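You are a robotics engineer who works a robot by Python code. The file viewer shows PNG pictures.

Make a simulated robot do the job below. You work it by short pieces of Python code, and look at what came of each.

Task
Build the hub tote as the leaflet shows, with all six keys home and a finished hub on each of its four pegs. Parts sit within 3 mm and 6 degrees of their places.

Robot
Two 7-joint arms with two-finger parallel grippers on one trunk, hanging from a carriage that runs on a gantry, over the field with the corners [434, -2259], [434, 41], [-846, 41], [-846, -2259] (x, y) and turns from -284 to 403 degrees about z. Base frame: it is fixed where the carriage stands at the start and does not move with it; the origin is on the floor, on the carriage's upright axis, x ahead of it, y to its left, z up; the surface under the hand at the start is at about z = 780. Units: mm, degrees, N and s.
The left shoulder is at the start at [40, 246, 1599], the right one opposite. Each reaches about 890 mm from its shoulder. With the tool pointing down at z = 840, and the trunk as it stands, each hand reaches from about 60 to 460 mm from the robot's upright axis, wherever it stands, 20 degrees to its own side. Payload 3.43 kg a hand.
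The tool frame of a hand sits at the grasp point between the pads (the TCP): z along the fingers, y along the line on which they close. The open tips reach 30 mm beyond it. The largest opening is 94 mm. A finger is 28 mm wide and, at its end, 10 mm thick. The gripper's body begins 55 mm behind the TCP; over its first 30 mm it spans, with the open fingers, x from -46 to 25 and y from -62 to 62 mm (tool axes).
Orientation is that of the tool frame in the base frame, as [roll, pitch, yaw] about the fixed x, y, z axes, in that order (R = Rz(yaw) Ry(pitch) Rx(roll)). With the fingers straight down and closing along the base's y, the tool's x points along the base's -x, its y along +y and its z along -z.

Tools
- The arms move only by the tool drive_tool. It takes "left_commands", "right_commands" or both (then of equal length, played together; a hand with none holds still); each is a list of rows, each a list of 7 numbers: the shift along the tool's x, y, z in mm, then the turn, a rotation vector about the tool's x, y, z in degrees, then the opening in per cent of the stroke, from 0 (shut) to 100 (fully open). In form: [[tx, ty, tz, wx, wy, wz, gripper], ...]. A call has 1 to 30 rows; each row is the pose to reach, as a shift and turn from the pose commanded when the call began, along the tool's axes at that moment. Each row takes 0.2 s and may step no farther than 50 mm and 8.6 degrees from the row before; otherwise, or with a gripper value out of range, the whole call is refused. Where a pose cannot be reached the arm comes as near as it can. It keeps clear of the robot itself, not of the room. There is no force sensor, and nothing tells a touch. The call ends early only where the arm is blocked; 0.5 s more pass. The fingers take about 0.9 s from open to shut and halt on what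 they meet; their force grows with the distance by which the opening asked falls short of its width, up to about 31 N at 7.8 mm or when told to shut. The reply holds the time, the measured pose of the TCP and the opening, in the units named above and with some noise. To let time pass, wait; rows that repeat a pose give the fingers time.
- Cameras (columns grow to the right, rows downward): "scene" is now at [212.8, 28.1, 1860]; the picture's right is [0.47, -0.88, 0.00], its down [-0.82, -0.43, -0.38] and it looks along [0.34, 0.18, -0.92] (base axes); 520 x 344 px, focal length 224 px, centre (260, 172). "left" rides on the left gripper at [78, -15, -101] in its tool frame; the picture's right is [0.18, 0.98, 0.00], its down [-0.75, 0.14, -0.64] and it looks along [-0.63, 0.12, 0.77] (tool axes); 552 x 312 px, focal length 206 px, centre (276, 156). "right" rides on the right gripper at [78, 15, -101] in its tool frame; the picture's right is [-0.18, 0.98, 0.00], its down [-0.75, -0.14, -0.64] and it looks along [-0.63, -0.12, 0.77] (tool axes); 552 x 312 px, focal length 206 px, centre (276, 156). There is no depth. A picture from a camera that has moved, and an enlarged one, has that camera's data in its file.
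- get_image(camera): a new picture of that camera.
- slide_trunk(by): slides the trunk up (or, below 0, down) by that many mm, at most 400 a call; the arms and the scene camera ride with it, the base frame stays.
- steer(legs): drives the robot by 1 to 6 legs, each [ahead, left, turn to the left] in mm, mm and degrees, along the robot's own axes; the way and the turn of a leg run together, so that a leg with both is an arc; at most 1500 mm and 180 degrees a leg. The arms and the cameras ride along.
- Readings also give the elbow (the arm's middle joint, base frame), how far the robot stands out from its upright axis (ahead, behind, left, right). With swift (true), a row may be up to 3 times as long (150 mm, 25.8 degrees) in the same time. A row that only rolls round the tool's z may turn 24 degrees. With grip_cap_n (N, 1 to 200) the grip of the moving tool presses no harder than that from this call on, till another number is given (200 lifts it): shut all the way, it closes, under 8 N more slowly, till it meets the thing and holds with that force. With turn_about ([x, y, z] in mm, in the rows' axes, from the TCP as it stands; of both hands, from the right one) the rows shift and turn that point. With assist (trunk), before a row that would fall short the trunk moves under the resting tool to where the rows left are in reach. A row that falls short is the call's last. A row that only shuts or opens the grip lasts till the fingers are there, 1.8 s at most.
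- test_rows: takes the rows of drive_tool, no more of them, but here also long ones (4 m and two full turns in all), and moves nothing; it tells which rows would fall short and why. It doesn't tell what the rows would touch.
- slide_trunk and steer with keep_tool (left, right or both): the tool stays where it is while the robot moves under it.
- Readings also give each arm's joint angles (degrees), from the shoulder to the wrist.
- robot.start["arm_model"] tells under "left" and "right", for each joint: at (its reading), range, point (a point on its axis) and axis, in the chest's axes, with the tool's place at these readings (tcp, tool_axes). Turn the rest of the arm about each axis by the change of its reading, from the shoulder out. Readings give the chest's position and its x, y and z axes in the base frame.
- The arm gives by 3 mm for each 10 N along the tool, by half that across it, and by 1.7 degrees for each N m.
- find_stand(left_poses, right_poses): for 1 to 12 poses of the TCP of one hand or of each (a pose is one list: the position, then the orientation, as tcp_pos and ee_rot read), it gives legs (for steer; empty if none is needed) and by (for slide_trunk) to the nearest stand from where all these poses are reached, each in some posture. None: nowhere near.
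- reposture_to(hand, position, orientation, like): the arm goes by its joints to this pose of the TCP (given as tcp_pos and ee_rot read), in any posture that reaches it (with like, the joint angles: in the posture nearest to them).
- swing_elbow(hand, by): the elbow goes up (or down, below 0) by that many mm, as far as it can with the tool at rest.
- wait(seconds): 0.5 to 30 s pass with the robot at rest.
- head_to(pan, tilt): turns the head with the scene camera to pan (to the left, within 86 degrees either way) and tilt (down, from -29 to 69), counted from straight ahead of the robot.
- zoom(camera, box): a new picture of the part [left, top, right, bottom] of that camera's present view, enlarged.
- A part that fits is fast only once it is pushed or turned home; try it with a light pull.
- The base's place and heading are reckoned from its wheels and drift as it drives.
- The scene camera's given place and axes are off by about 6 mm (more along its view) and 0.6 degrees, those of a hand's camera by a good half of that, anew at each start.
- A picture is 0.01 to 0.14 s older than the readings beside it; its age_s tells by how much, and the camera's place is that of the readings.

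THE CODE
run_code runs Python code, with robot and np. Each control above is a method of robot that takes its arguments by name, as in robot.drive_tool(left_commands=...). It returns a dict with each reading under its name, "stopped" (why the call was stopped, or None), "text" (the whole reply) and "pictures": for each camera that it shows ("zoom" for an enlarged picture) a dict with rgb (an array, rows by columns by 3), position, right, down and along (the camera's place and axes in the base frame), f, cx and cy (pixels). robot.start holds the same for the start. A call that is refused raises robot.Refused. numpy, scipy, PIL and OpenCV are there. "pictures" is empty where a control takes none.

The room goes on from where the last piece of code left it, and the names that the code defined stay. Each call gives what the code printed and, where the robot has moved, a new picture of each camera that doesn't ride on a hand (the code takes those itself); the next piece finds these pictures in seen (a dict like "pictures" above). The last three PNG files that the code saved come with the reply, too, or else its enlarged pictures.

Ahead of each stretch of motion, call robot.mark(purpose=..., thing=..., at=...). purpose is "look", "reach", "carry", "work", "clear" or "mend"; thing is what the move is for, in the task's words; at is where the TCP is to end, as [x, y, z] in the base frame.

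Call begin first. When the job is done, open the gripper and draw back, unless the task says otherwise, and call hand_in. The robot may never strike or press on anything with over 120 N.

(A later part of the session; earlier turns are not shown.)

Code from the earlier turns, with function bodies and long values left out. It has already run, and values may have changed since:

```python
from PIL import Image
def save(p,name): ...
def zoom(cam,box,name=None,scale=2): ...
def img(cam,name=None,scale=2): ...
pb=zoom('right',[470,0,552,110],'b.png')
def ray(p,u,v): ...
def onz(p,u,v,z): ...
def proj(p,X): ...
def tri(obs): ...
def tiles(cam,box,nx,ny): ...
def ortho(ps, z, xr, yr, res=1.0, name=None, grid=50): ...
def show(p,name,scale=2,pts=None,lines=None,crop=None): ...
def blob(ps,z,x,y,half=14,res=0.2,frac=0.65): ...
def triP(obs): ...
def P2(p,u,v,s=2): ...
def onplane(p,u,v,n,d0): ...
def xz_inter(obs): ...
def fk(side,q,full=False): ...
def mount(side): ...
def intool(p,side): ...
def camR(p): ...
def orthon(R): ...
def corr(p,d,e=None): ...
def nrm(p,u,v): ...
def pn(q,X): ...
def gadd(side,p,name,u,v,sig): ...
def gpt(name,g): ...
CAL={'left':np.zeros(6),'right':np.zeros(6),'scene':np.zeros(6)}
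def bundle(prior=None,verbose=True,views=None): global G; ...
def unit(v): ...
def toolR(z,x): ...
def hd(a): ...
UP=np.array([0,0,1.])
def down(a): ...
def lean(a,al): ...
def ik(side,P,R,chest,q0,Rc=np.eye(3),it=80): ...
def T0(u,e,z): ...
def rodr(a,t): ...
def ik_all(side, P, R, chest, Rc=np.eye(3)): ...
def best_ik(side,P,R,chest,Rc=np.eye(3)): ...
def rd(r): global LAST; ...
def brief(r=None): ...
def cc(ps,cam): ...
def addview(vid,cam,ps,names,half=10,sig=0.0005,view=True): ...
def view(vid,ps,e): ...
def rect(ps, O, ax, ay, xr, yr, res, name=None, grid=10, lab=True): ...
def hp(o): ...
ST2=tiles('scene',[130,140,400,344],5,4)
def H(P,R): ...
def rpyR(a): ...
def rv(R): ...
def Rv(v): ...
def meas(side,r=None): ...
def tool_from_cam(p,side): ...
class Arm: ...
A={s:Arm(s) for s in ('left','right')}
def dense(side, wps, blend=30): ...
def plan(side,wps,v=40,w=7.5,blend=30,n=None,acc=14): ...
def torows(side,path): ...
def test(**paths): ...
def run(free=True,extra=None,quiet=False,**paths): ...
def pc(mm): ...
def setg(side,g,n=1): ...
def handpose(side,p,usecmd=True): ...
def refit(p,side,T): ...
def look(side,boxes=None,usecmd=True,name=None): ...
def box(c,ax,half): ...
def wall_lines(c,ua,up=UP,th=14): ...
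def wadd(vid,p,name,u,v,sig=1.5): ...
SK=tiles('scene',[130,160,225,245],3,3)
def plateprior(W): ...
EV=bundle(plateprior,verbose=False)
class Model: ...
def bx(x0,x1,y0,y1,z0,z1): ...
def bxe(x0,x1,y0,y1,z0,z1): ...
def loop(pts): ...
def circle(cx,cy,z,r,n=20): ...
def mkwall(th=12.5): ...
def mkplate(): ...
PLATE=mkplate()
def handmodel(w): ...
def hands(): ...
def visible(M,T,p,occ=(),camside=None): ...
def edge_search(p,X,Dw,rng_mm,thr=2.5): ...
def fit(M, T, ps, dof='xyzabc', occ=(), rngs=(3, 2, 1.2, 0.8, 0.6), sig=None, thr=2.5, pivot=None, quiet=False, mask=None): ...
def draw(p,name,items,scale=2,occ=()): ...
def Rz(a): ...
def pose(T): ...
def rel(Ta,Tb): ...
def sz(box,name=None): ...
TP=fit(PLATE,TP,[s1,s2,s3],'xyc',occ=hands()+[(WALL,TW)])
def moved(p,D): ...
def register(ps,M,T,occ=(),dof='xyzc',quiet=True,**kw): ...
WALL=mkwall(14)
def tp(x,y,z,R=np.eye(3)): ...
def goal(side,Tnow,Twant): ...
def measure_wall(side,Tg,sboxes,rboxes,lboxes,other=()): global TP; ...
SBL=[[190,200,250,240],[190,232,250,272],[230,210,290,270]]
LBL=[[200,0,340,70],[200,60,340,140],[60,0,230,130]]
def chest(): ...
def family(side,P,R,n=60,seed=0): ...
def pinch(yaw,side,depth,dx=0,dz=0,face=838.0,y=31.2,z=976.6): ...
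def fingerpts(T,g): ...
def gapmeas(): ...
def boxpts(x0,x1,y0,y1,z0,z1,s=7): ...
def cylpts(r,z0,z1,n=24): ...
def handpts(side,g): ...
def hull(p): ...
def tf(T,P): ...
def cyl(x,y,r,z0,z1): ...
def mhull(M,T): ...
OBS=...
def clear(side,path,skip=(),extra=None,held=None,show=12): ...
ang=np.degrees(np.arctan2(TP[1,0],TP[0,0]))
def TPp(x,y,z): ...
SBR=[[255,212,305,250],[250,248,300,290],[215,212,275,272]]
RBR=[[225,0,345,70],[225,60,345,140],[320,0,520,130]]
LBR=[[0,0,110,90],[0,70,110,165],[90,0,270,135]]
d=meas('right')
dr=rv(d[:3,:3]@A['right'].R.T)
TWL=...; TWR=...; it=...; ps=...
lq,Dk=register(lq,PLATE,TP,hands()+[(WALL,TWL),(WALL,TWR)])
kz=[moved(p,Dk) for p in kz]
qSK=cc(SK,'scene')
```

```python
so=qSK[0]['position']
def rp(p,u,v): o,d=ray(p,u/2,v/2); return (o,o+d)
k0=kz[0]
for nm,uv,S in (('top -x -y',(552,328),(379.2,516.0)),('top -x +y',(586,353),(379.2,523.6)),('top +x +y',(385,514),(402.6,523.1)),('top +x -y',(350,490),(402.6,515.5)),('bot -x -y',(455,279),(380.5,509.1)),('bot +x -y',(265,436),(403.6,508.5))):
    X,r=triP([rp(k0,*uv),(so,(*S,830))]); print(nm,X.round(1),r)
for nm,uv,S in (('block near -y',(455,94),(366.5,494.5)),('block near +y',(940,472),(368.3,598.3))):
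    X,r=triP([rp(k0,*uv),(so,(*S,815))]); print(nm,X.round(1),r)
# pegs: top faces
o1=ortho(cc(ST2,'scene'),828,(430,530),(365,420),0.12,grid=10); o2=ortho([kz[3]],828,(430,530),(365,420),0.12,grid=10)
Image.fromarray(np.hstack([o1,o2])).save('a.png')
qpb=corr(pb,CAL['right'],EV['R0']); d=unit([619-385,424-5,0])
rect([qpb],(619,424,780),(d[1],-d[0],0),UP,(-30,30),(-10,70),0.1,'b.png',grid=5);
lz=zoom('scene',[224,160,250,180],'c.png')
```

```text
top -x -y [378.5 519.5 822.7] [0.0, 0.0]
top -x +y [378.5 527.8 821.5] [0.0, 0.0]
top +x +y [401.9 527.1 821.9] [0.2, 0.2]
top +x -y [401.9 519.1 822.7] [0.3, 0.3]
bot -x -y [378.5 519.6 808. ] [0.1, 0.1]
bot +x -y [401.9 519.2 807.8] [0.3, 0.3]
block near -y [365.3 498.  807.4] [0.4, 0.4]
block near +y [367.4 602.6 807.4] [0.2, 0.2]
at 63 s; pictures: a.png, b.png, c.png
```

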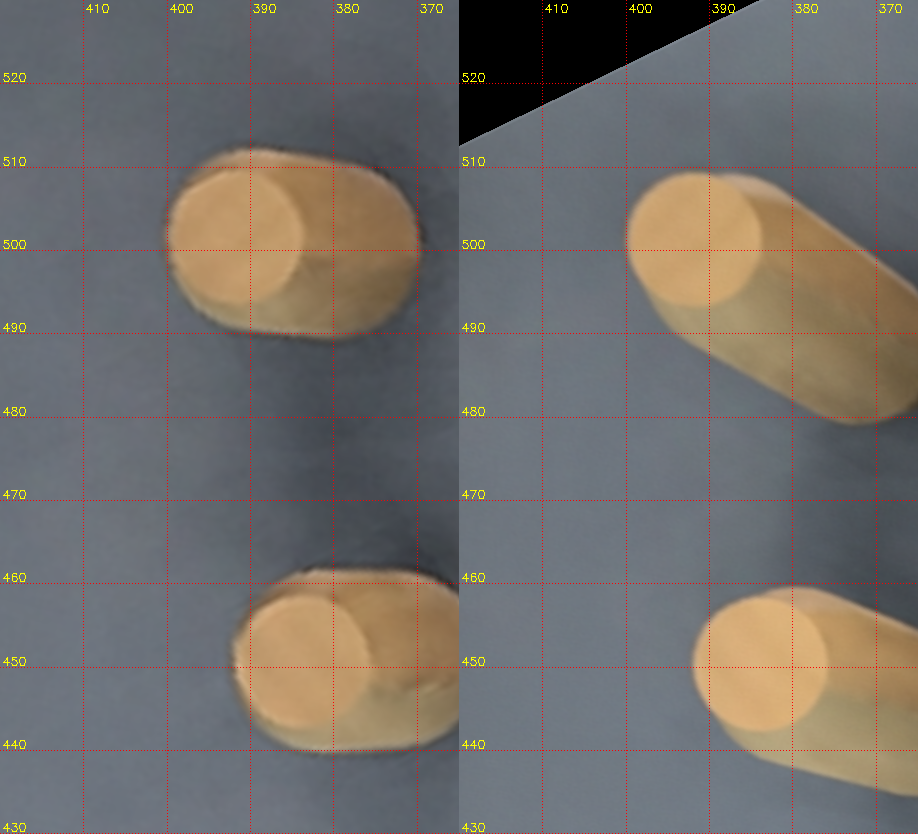

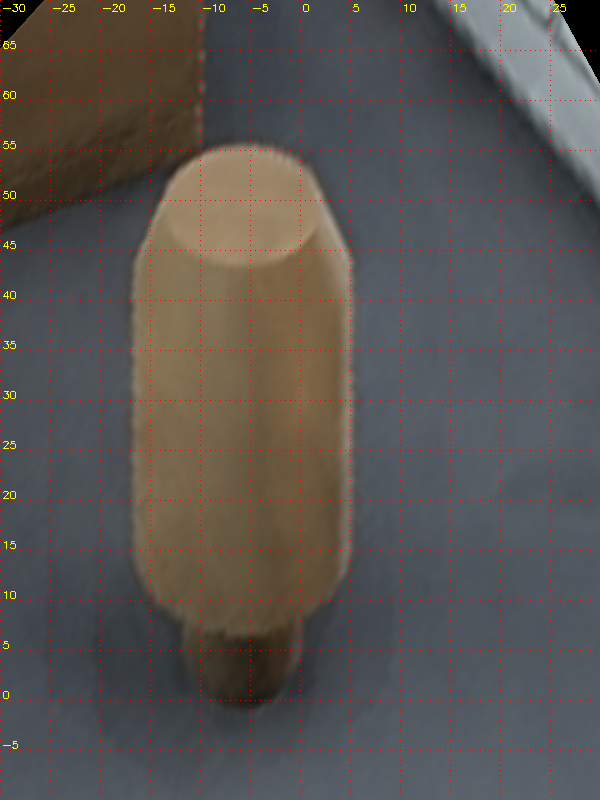

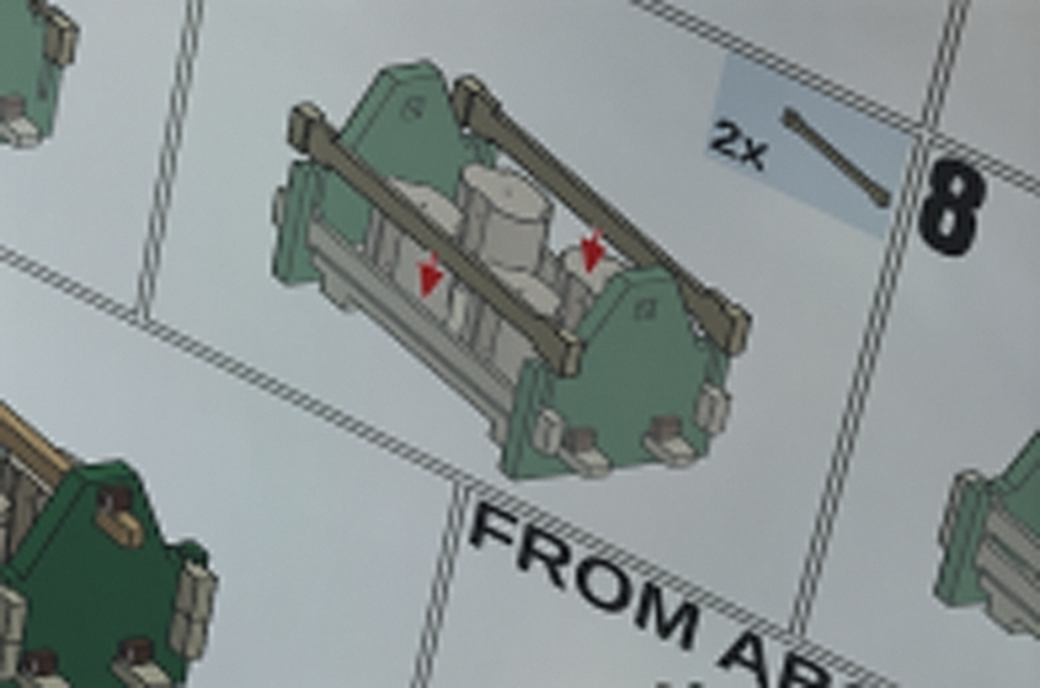

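```python
def mkkey(w=23.6,t=8,h=14.3,L=20,shank=False):
    ed=bxe(-w/2,w/2,-t/2,t/2,0,h); pcs=[bx(-w/2,w/2,-t/2,t/2,0,h)]
    if shank:
        ed+=[((x,y,0),(x,y,-(L-4))) for x in (-4,4) for y in (-4,4)]; pcs.append(bx(-4,4,-4,4,-L+4,1))
    return Model(pcs,ed,step=1.0)
KEY=mkkey()
def mkblock():
    ed=loop([(-138.7,-52.3,0),(138.7,-52.3,0),(138.7,52.3,0),(-138.7,52.3,0)])
    for x in (-104.5,-34.8,34.8,104.5): ed+=circle(x,27.3,0,7.0)
    return Model([bx(-138.7,138.7,-52.3,52.3,-27,0)],ed,step=1.5)
BLOCK=mkblock(); TB=H((505.3,547.6,807.7),Rz(-1.17))
q1=[p for p in qSK]; allk=[kz[0],kz[1],kz[2]]
TB=fit(BLOCK,TB,q1+allk,'xyzc'); print(pose(TB))
TK=[]
for i in range(6):
    T=H((390.2+46*i,523.4-0.93*i,TB[2,3]),TB[:3,:3]); T=fit(KEY,T,q1+allk,'xyc',rngs=(2,1.2,0.7,0.5),occ=[(BLOCK,TB)],sig=[3,3,2]); TK.append(T); print(rel(TB,T))
draw(kz[0],'a.png',[(KEY,T) for T in TK]+[(BLOCK,TB)]); draw(kz[1],'b.png',[(KEY,T) for T in TK]+[(BLOCK,TB)])
AL=23.5
def keygrip(al=AL,inset=0.8,low=1.0):
    R=lean(90,al); corner=np.array([0,-4+inset,low+28*np.sin(np.radians(al))]); return H(corner-30*R[:,2]+14*R[:,0],R)
GK=keygrip(); print(GK[:3,3])
PEGS=[np.array(p) for p in ((450.5,383.8),(501.4,391.8),(563,458),(616.5,428))]
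for i,p in enumerate(PEGS): OBS['peg%d'%i]=cyl(p[0],p[1],11,780,829)
OBS['block']=mhull(BLOCK,TB); OBS['plate']=mhull(PLATE,TP); OBS['wallL']=mhull(WALL,TWL); OBS['wallR']=mhull(WALL,TWR)
def PR(T,dz=0): return (T[:3,3]+UP*dz,T[:3,:3])
TKH={'L1':(-50,129,0),'L2':(50,129,0),'R1':(-50,-129,180),'R2':(50,-129,180)}
def keyhome(n): x,y,a=TKH[n]; return tp(x,y,33.9,Rz(a))
P=A['left'].P; Rl=A['left'].R; A['left'].g=pc(34)
w=[(P+UP*50,Rl),(*PR(TK[1]@GK,60),pc(32)),PR(TK[1]@GK,20)]
pl=plan('left',w,v=[20,40,20],blend=[12,25,0]); clear('left',pl,show=25); test(left=pl)
for n in TKH:
    mid=[] if n[0]=='L' else [(TPp(-20,150,290),down(170)),(TPp(TKH[n][0],-140,270),lean(ang+270,AL))]
    print(n,end=' '); test(left=plan('left',w+[PR(TK[1]@GK,60)]+mid+[PR(keyhome(n)@GK,40),PR(keyhome(n)@GK)]))
A['left'].g=0
```

```text
fit xyzc [ 0.41  0.25 -0.23 -0.01] sd [0.03 0.04 0.05 0.01] n 649 med 0.1
(array([505.72, 547.84, 807.47]), array([ 0.  ,  0.  , -1.18]))
fit xyc [ 0.04  0.24 -0.46] sd [0.02 0.04 0.28] n 341 med 0.17
(array([-114.95,  -26.58,    0.  ]), array([ 0.  ,  0.  , -0.46]))
fit xyc [-0.1   0.1  -0.72] sd [0.02 0.03 0.23] n 438 med 0.15
(array([-69.08, -26.7 ,   0.  ]), array([ 0.  ,  0.  , -0.72]))
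fit xyc [-0.17  0.09 -0.11] sd [0.03 0.04 0.27] n 319 med 0.16
(array([-23.14, -26.69,   0.  ]), array([ 0.  ,  0.  , -0.11]))
fit xyc [-0.17  0.23 -0.48] sd [0.04 0.04 0.3 ] n 312 med 0.21
(array([ 22.87, -26.54,   0.  ]), array([ 0.  ,  0.  , -0.48]))
fit xyc [-0.2   0.13  0.4 ] sd [0.05 0.05 0.33] n 241 med 0.23
(array([ 68.85, -26.61,   0.  ]), array([0. , 0. , 0.4]))
fit xyc [-0.49 -0.02  0.43] sd [0.05 0.04 0.31] n 288 med 0.19
(array([114.57, -26.75,   0.  ]), array([0.  , 0.  , 0.43]))
[ 0.         21.60131311 34.0942892 ]
clear(22 rows): fing-wallL -6@6, fing-block 21@22
test: every row is in reach
L1 test: every row is in reach
L2 test: every row is in reach
R1 test: left hand would fall short: row 19, 20, 21, 22, 23, 24, 25, 26, 27, 28, 29, 30 (row 19: joint 5, 7 at its end (1 is at the shoulder); short by 26.0 mm and 10.0 degrees; the last pose is in reach with the trunk moved by -450.0 mm; with assist the robot looks for a place from which the rows are in reach)
R2 test: left hand would fall short: row 19, 20, 21, 22, 23, 24, 25, 26, 27, 28, 29, 30 (row 19: joint 5, 7 at its end (1 is at the shoulder); short by 23.0 mm and 9.0 degrees; the last pose is in reach with the trunk moved by -500.0 mm; with assist the robot looks for a place from which the rows are in reach)
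at 63 s; pictures: scene, a.png, b.png
```

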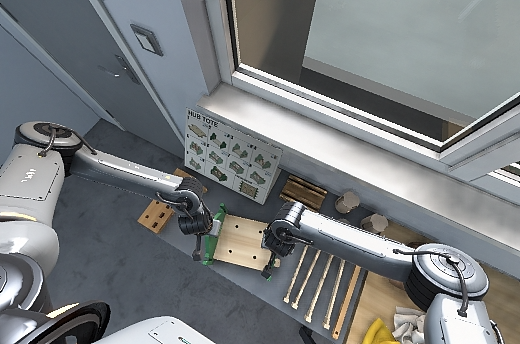

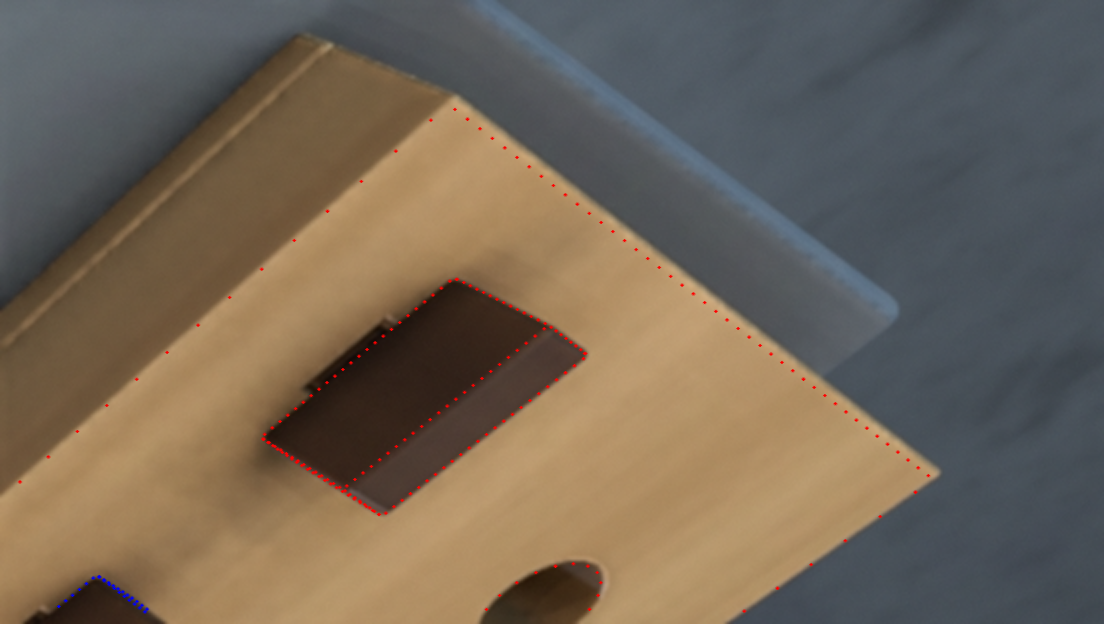

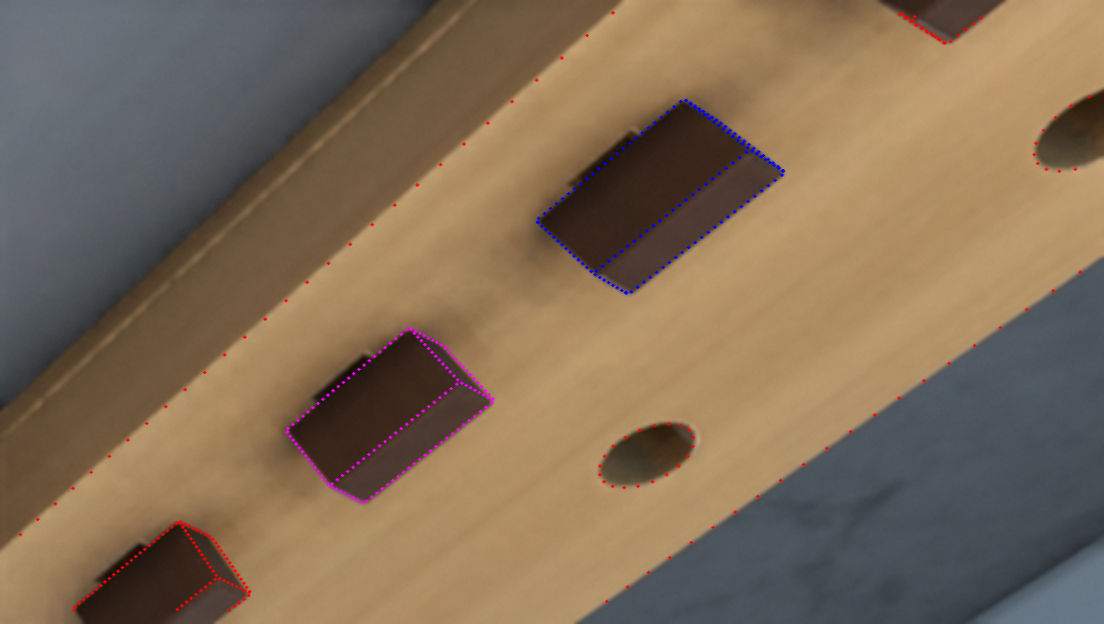

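```python
A['left'].g=pc(34)
w=[(P+UP*64,Rl),(*PR(TK[1]@GK,70),pc(32)),PR(TK[1]@GK,20)]
pl=plan('left',w,v=[22,40,20],blend=[12,25,0]); clear('left',pl,show=25); test(left=pl)
for n in ('R1','R2'):
  for via in (20,):
    mid=[(TPp(0,200,270),lean(60,15)),(TPp(TKH[n][0]*0.6,0,290),down(-10)),(TPp(TKH[n][0],-160,260),lean(ang-90,AL))]
    print(n,end=' '); test(left=plan('left',w+[PR(TK[1]@GK,60)]+mid+[PR(keyhome(n)@GK,40),PR(keyhome(n)@GK)]))
A['left'].g=0
for n in ('R1','R2'):
    T=keyhome(n)@GK; f=family('left',T[:3,3],T[:3,:3],n=50); print(n,T[:3,3].round())
    for q,el in f[::max(1,len(f)//7)]: print('   ',q,el)
```

```text
clear(23 rows): fing-wallL 4@7, fing-block 21@23
test: every row is in reach
R1 test: left hand would fall short: row 20, 21, 22, 23, 24, 25, 26, 27, 28, 29, 30 (row 20: joint 5, 7 at its end (1 is at the shoulder); short by 23.0 mm and 181.0 degrees; the last pose is in reach with the trunk moved by -450.0 mm; with assist the robot looks for a place from which the rows are in reach)
R2 test: left hand would fall short: row 20, 21, 22, 23, 24, 25, 26, 27, 28, 29, 30 (row 20: joint 5, 7 at its end (1 is at the shoulder); short by 22.0 mm and 173.0 degrees; the last pose is in reach with the trunk moved by -500.0 mm; with assist the robot looks for a place from which the rows are in reach)
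R1 [498.  -1. 848.]
    [  37.  -22. -103.   28.  -74.  -39. -105.] [ 463.  121. 1263.]
    [  32.  -19.  -87.   30.  -73.  -55. -114.] [ 456.  139. 1248.]
    [  9. -10. -66.  55.  27. -90. 143.] [ 350.  193. 1186.]
    [ 10.  -7. -62.  57.  -6. -91. 172.] [ 360.  209. 1184.]
    [ 10.  -7. -62.  57.  -6. -91. 172.] [ 360.  209. 1184.]
    [ 10.  -7. -62.  57.  -6. -91. 172.] [ 360.  209. 1184.]
    [  12.   -8.  -60.   55.  -24.  -91. -172.] [ 372.  206. 1187.]
R2 [595.  25. 848.]
    [  34.  -17.  -65.   23.  -53.  -68. -149.] [ 476.  154. 1254.]
    [ 19. -11. -54.  45.  -2. -86. 159.] [ 411.  190. 1204.]
    [  24.  -11.  -54.   38.  -33.  -83. -172.] [ 440.  187. 1219.]
    [  24.  -11.  -54.   38.  -33.  -83. -172.] [ 440.  187. 1219.]
    [ 21. -11. -53.  43. -16. -86. 172.] [ 421.  192. 1208.]
    [ 21. -11. -53.  43. -16. -86. 172.] [ 421.  192. 1208.]
    [ 21. -11. -53.  43. -16. -86. 172.] [ 421.  192. 1208.]
    [ 21. -11. -53.  43. -16. -86. 172.] [ 421.  192. 1208.]
    [ 18. -23. -47.  30.  47. -75. 112.] [ 404.  127. 1227.]
at 63 s; pictures: scene
```

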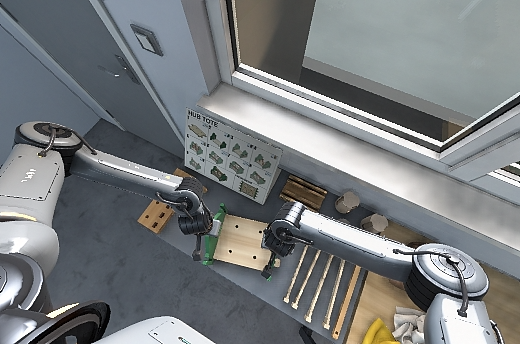

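```python
robot.mark(purpose='clear',thing='left end wall',at=[float(v) for v in P+UP*60])
run(left=setg('left',pc(32)),free=False)
robot.mark(purpose='reach',thing='key',at=[float(v) for v in (TK[1]@GK)[:3,3]])
w=[(P+UP*60,Rl),(P+UP*58+TP[:3,1]*55,down(ang+165)),(*PR(TK[1]@GK,70),pc(32)),PR(TK[1]@GK,20)]
pl=plan('left',w,v=[22,35,40,20],blend=[10,25,25,0]); m=clear('left',pl,show=25)
if m>5 and test(left=pl):
    run(left=pl)
    zl,TL=look('left',[[200,40,360,150],[100,0,460,200]],name='c.png'); q=cc(zl[1:],'left')
    Tb=fit(BLOCK,TB,[q[1]],'xyzc',occ=hands()+[(KEY,T) for T in TK]); print(rel(TB,Tb))
    for i in (0,1,2):
        Tk=fit(KEY,TK[i],q,'xy',occ=hands()+[(BLOCK,TB)],rngs=(2,1.2,0.7,0.5)); print(i,rel(TK[i],Tk))
    draw(q[0],'a.png',[(KEY,T) for T in TK]+[(BLOCK,TB)],occ=hands()); draw(q[1],'b.png',[(BLOCK,Tb)],occ=hands());
```

```text
left n 1 cmd [479.1 269.5 966.4] dev [-1.2 -1.  -0.9] [ 0.1  -0.28 -0.01] w 32.1 q [49.3, 54.7, -104.5, 118.6, -53.4, -42.4, 157.4] chz 1509.2
clear(22 rows): fing-wallL 5@2, fing-block 21@22
at 63 s; pictures: scene
```

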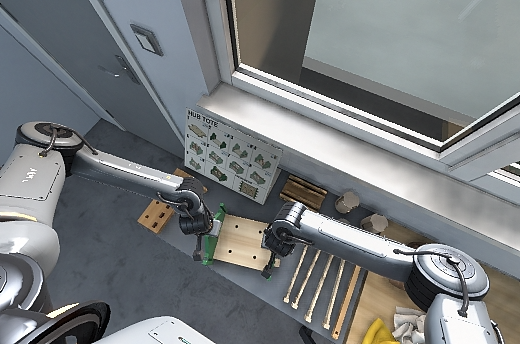

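```python
if test(left=pl):
    run(left=pl)
    zl,TL=look('left',[[200,40,360,150],[100,0,460,200]],name='c.png'); q=cc(zl[1:],'left')
    Tb=fit(BLOCK,TB,[q[1]],'xyzc',occ=hands()+[(KEY,T) for T in TK]); print(rel(TB,Tb))
    for i in (0,1,2):
        Tk=fit(KEY,TK[i],q,'xy',occ=hands()+[(BLOCK,TB)],rngs=(2,1.2,0.7,0.5)); print(i,rel(TK[i],Tk))
    draw(q[0],'a.png',[(KEY,T) for T in TK]+[(BLOCK,TB)],occ=hands()); draw(q[1],'b.png',[(BLOCK,Tb)],occ=hands());
```

```text
test: every row is in reach
left n 22 cmd [436.8 544.2 861.6] dev [-0.6 -0.4 -1.5] [ 0.  -0.   0.2] w 32.1 q [37.7, 69.7, -115.6, 71.4, -10.5, 25.5, 7.2] chz 1509.7
fit xyzc [-0.43  1.73  0.41  0.01] sd [0.05 0.08 0.09 0.05] n 169 med 0.09
(array([-0.43,  1.73,  0.41]), array([0.  , 0.  , 0.01]))
fit xy [-0.03 -0.85] sd [0.04 0.07] n 227 med 0.17
0 (array([-0.03, -0.85,  0.  ]), array([ 0.,  0., -0.]))
fit xy [ 0.18 -0.68] sd [0.03 0.07] n 257 med 0.12
1 (array([ 0.18, -0.68,  0.  ]), array([0., 0., 0.]))
fit xy [ 0.28 -0.69] sd [0.06 0.06] n 173 med 0.12
2 (array([ 0.28, -0.69,  0.  ]), array([0., 0., 0.]))
at 68 s; pictures: scene, c.png, a.png, b.png
```

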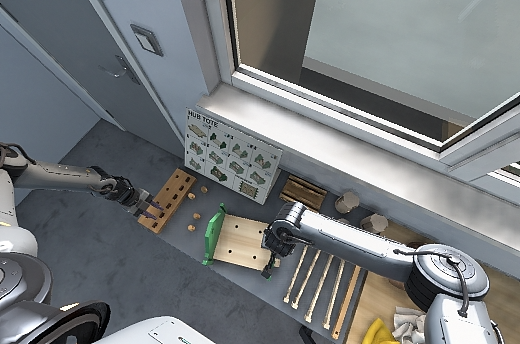

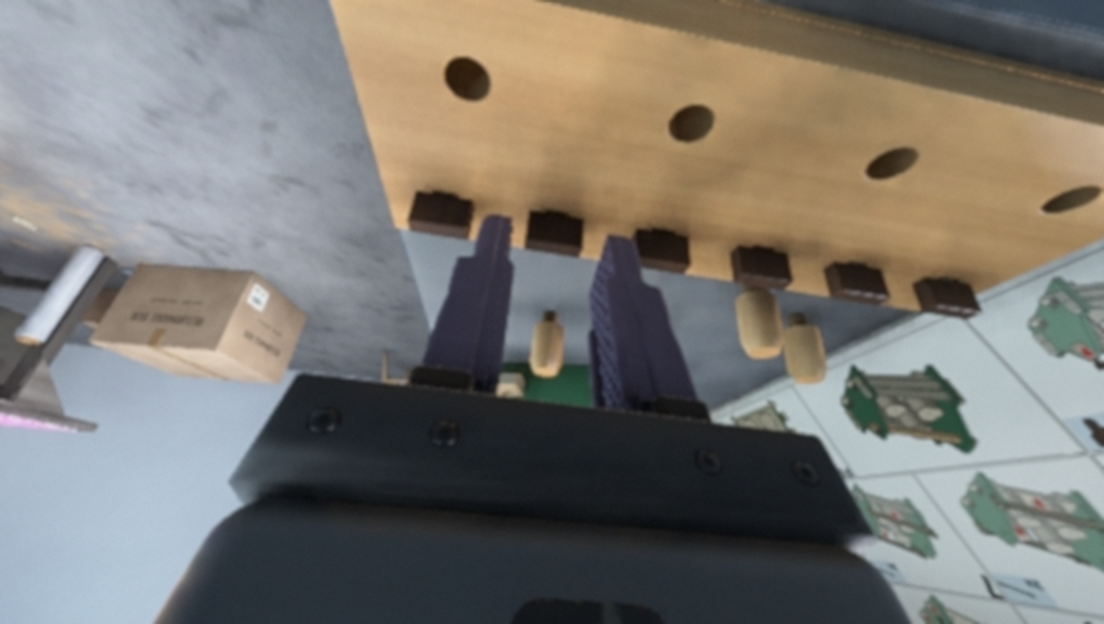

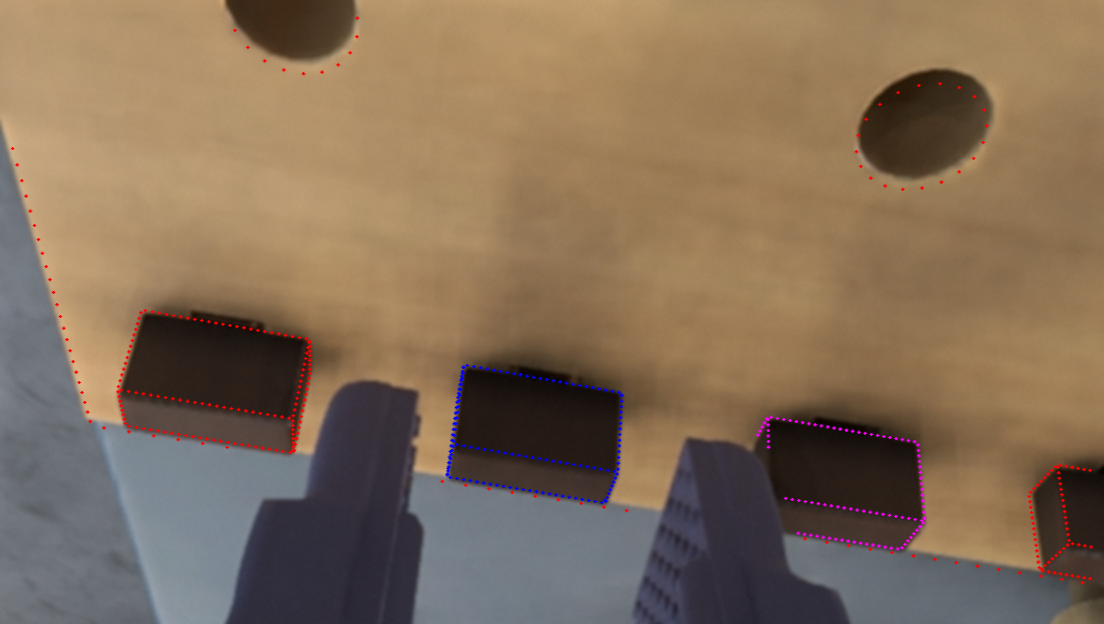

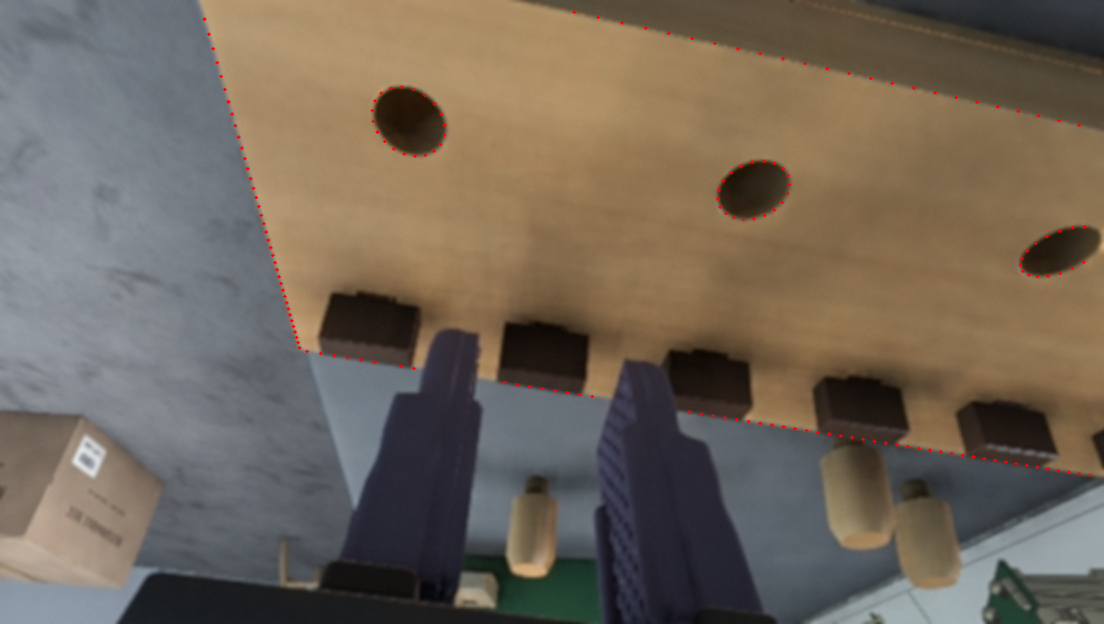

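```python
def kfit(T,ps,dof='xyz',occ=(),**kw): return fit(KEY,T,ps,dof,occ=list(occ),rngs=(1.5,1,0.7,0.5),**kw)
zl,TL=look('left',[[200,80,360,140]]); q=cc(zl[1:],'left')
def subv(ps,T,occ): return ps
for i in (0,1,2):
    for nm,ps in (('hand+scene',q+qSK),('hand+left',q+kz[:3])):
        Tk=kfit(TK[i],ps,quiet=True); print(i,nm,rel(TK[i],Tk)[0])
for dims in ((23.6,8,14.3),(24,8,14),(24,8,14.3),(23.6,7.8,14)):
    print(dims,end=' '); fit(mkkey(*dims),TK[1],q+qSK+kz[:3],'xyz',rngs=(1,0.7,0.5))
print(TL[:3,3],A['left'].P)
```

```text
0 hand+scene [ 0.05 -0.33  0.32]
0 hand+left [ 0.04 -0.22  0.4 ]
1 hand+scene [ 0.09 -0.22  0.28]
1 hand+left [ 0.01 -0.06  0.35]
2 hand+scene [ 0.03 -0.25  0.26]
2 hand+left [-0.01 -0.07  0.37]
(23.6, 8, 14.3) fit xyz [ 0.03 -0.2   0.36] sd [0.02 0.04 0.05] n 554 med 0.13
(24, 8, 14) fit xyz [ 0.16 -0.27  0.66] sd [0.02 0.04 0.05] n 534 med 0.18
(24, 8, 14.3) fit xyz [ 0.17 -0.21  0.35] sd [0.02 0.04 0.05] n 545 med 0.17
(23.6, 7.8, 14) fit xyz [ 0.02 -0.28  0.8 ] sd [0.02 0.04 0.05] n 548 med 0.13
[436.44256248 543.92578895 861.2968751 ] [436.65545406 544.02360172 861.32599031]
at 68 s; pictures: 470_zoom.png
```

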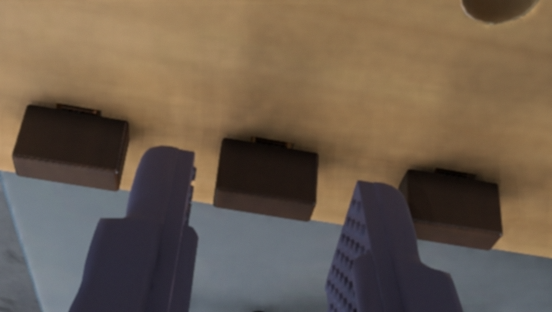

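```python
TK=[T@H((0.03,-0.2,0.33),np.eye(3)) for T in TK]; TK=[H(T[:3,3],TB[:3,:3]) for T in TK]
GK=keygrip(low=0.8)
run(left=plan('left',[PR(TK[1]@GK)],v=9))
run(left=setg('left',0),free=False)
KB=[[235,100,320,160]]
zl,TL=look('left',KB+[[200,80,360,160]]); q=cc(zl[1:],'left'); print(rel(TK[1]@GK,TL))
Tk=kfit(TK[1],[q[0]],'xy',occ=hands()); draw(q[0],'a.png',[(KEY,Tk)]); print(rel(TL,Tk))
Tk0=[kfit(TK[i],[q[1]],'xy',occ=hands()) for i in (0,2)]
if 21<LAST['left_grip_width']<27:
    robot.mark(purpose='carry',thing='key',at=[float(v) for v in (keyhome('L1')@GK)[:3,3]])
    run(left=plan('left',[(A['left'].P+UP*34,None)],v=10))
    zl2,TL2=look('left',[[225,70,335,160]]); q2=cc(zl2[1:],'left'); Tk2=TL2@np.linalg.inv(TL)@Tk
    draw(q2[0],'b.png',[(mkkey(shank=True),Tk2)]); sc=zoom('scene',[130,185,190,235],'c.png')
```

```text
left n 3 cmd [436.6 544.  841.7] dev [ 0.3  0.  -1.3] [ 0.    0.09 -0.06] w 32.1 q [34.6, 66.2, -114.7, 66.4, -8.2, 26.9, 8.8] chz 1509.7
left n 1 cmd [436.6 544.  841.5] dev [ 0.1 -0.3 -1.2] [ 0.01  0.09 -0.05] w 22.7 q [34.6, 66.2, -114.7, 66.5, -8.2, 26.9, 8.8] chz 1509.7
(array([ 0.16, -0.01,  0.41]), array([ 0.11, -0.  ,  0.02]))
fit xy [-0.    0.77] sd [20.    0.15] n 25 med 0.05
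(array([-5.75,  0.08, 38.98]), array([-114.43, -114.34,   23.9 ]))
fit xy [0.69 0.92] sd [0.19 0.12] n 54 med 0.17
fit xy [-0.01  1.47] sd [0.1  0.12] n 62 med 0.11
left n 5 cmd [436.6 544.  875.5] dev [-0.7  0.5 -1.6] [ 0.01  0.09 -0.05] w 22.7 q [38.7, 72.6, -114.7, 75.2, -12.5, 24.2, 6.4] chz 1509.7
at 71 s; pictures: scene, a.png, b.png, c.png
```

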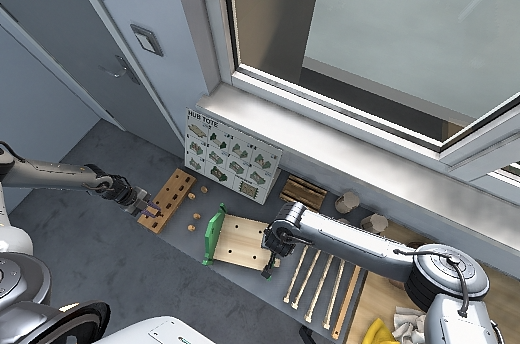

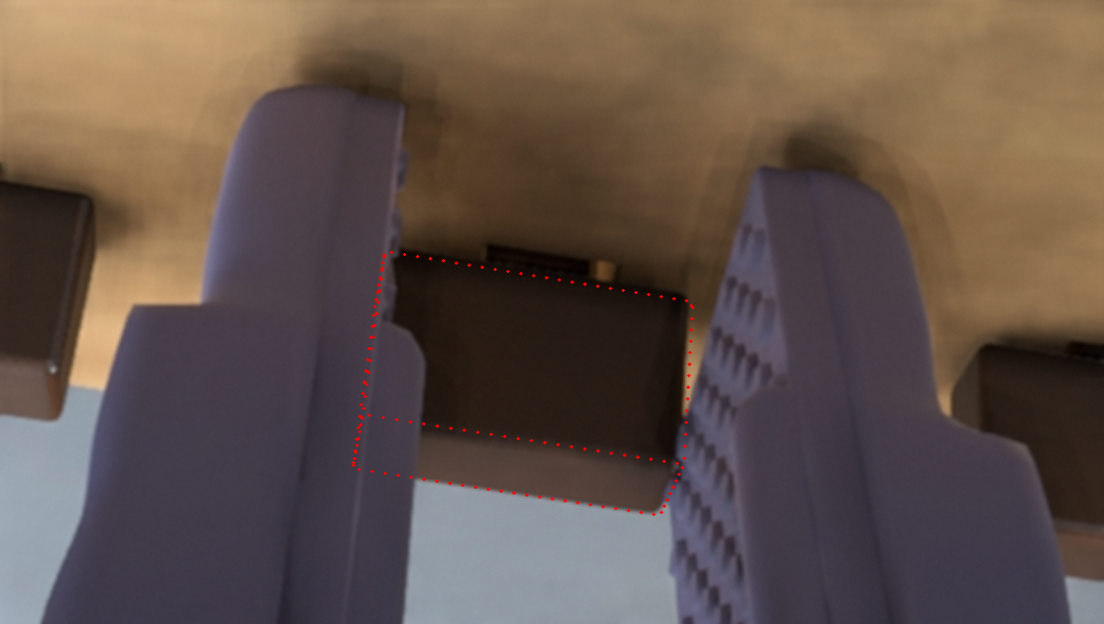

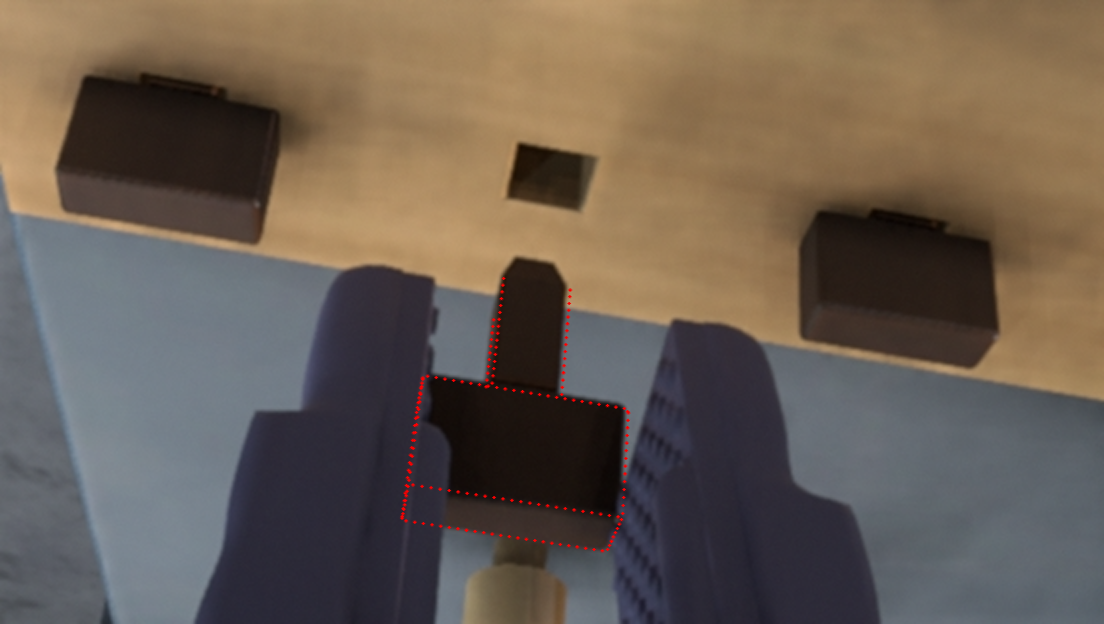

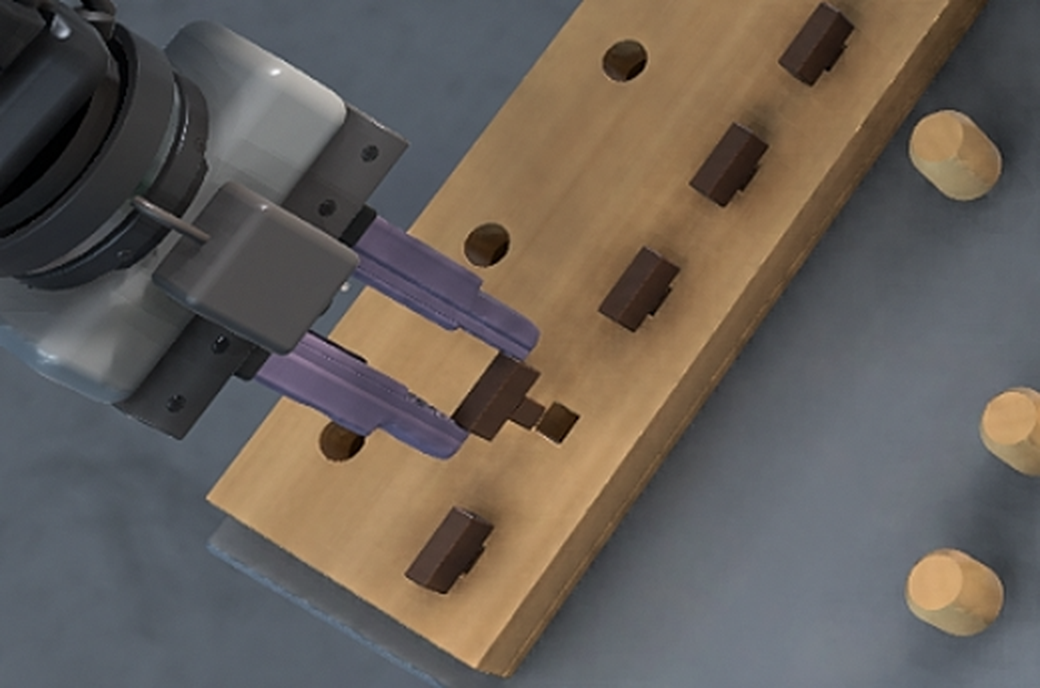

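```python
def handmodel(w):
    pcs=[bx(-27,27,-51,51,-135,-57),bx(-48,40,-42,42,-150,-55+0*w) if False else bx(-48,-20,-19,19,-102,-54),bx(-62,62,-62,62,-255,-125),bx(64,114,-36,36,-140,-86),bx(20,80,-24,24,-140,-115)]
    for sg in (-1,1): pcs+=[bx(-14.5,14.5,sg*(w/2+0.1),sg*(w/2+11),3,30.5),bx(-15,15,sg*(w/2-3.2),sg*(w/2+16),-25,3.5),bx(-15.5,15.5,sg*(w/2-3.2),sg*(w/2+19),-62,-25)]
    return Model(pcs,[((0,0,0),(0,0,1))])
rect(q2,Tk2[:3,3]+Tk2[:3,1]*4,Tk2[:3,0],Tk2[:3,2],(-20,20),(-25,18),0.06,'a.png',grid=2,lab=True)
def mkkey2(w=23.6,t=8,h=14.3,L=20,c=4,ct=2.3):
    ed=bxe(-w/2,w/2,-t/2,t/2,0,h)+[((x,y,0),(x,y,-(L-c))) for x in (-4,4) for y in (-4,4)]+loop([(x,y,-L) for x,y in ((-ct,-ct),(ct,-ct),(ct,ct),(-ct,ct))])
    return Model([bx(-w/2,w/2,-t/2,t/2,0,h),bx(-4,4,-4,4,-L+c,1)+bx(-ct,ct,-ct,ct,-L,0)],ed,step=1.0)
KEYS=mkkey2()
ss=[sz([130,185,190,235])]
for i in (0,2,3): print('scene key',i,rel(TK[i],kfit(TK[i],ss,'xy',quiet=True))[0])
for i in (0,2): print('hand key',i,rel(TK[i],kfit(TK[i],q2,'xy',quiet=True,occ=hands()))[0])
Tk3=fit(KEYS,Tk2,q2+ss,'xyzabc',occ=hands(),rngs=(1.5,1,0.7,0.5),sig=[1,1,1,1,1,1]); print(rel(np.linalg.inv(GK)*0+TL2@np.linalg.inv(GK),Tk3))
draw(q2[0],'b.png',[(KEYS,Tk3)],occ=hands()); draw(ss[0],'c.png',[(KEYS,Tk3)],occ=hands());
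```

```text
scene key 0 [-0.34 -0.11  0.  ]
scene key 2 [-0.31 -0.28  0.  ]
scene key 3 [-0.45 -0.45  0.  ]
hand key 0 [0.59 0.69 0.  ]
hand key 2 [0.05 0.59 0.  ]
fit xyzabc [-0.75 -0.03 -0.3   0.32  0.01 -0.85] sd [0.04 0.05 0.07 0.25 0.22 0.3 ] n 269 med 0.16
(array([-0.67,  0.76,  0.14]), array([ 0.32, -0.08, -0.79]))
at 71 s; pictures: a.png, b.png, c.png
```

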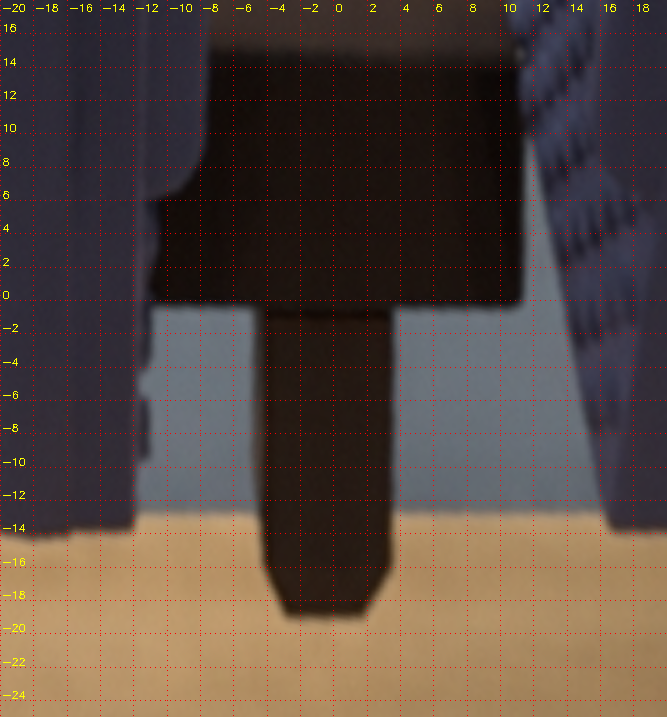

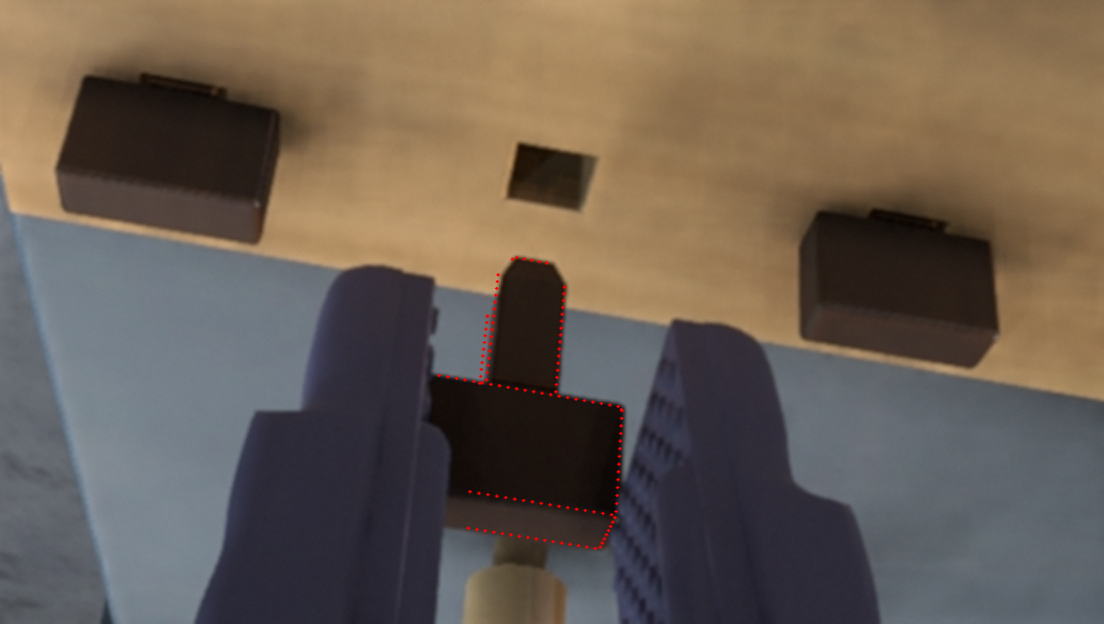

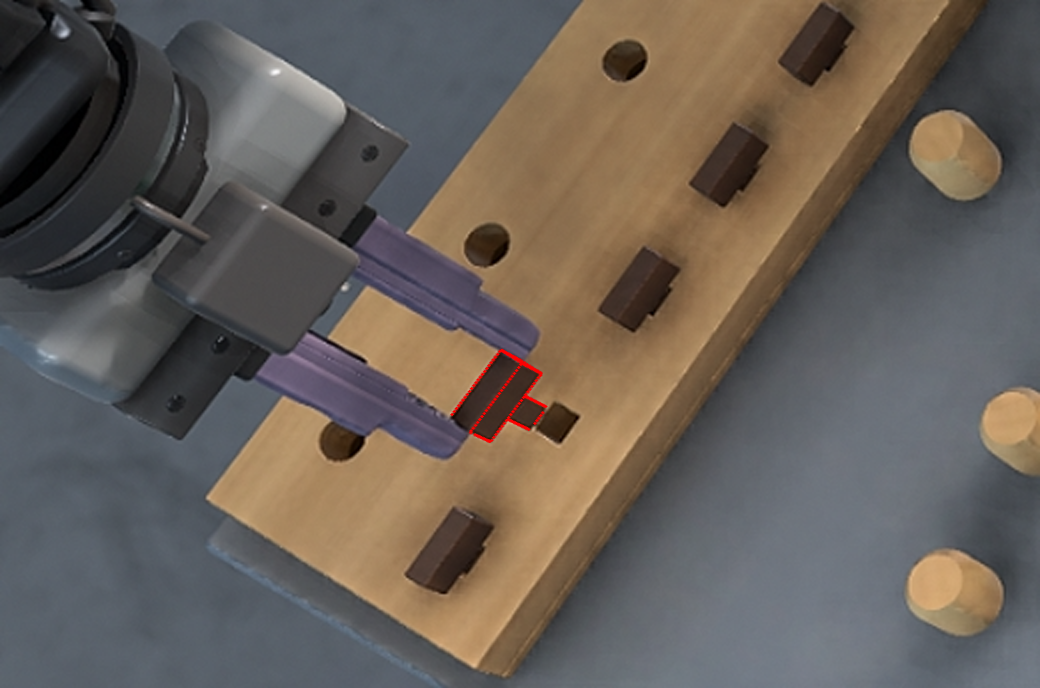

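```python
KEYS=mkkey2(L=19.9,c=3.8,ct=2.4)
KIN=np.linalg.inv(GK)@H((-0.45,0.7,0.1),np.eye(3))     # tool -> key
keypts=np.r_[boxpts(-12,12,-4,4,0,14,4),boxpts(-4,4,-4,4,-20,0,4)]
def kgoal(Tk,KIN_=None): T=Tk@np.linalg.inv(KIN if KIN_ is None else KIN_); return (T[:3,3],T[:3,:3])
def kh(n,y=0,z=0,x=0): return keyhome(n)@H((x,y,z),np.eye(3))
w=[(A['left'].P+[0,-25,32],None),kgoal(kh('L1',45,56)),kgoal(kh('L1',6,36)),kgoal(kh('L1',1.0,23.5))]
pl=plan('left',w,v=[30,40,25,8],blend=[20,20,6,0]); m=clear('left',pl,held=tf(KIN,keypts),show=20)
if m>1 and test(left=pl):
    run(left=pl)
    zl,TL=look('left',[[225,50,335,160],[60,0,500,200]],name='c.png'); q=cc(zl[1:],'left')
    oc=hands()+[(KEYS,TL@KIN)]
    draw(q[0],'a.png',[(KEYS,TL@KIN),(PLATE,TP),(WALL,TWL)],occ=hands()); draw(q[1],'b.png',[(KEYS,TL@KIN),(PLATE,TP),(WALL,TWL)],occ=hands())
```

```text
clear(12 rows): held-wallL 2@12, fing-wallL 2@12, held-plate 4@12, body-wallL 5@12, held-block 17@1
test: every row is in reach
left n 12 cmd [421.1 290.3 871. ] dev [-2.3  0.6 -1.1] [-0.07 -0.11 -0.11] w 22.7 q [33.5, 61.6, -114.7, 102.8, -0.1, -15.6, 28.6] chz 1508.6
at 74 s; pictures: scene, c.png, a.png, b.png
```

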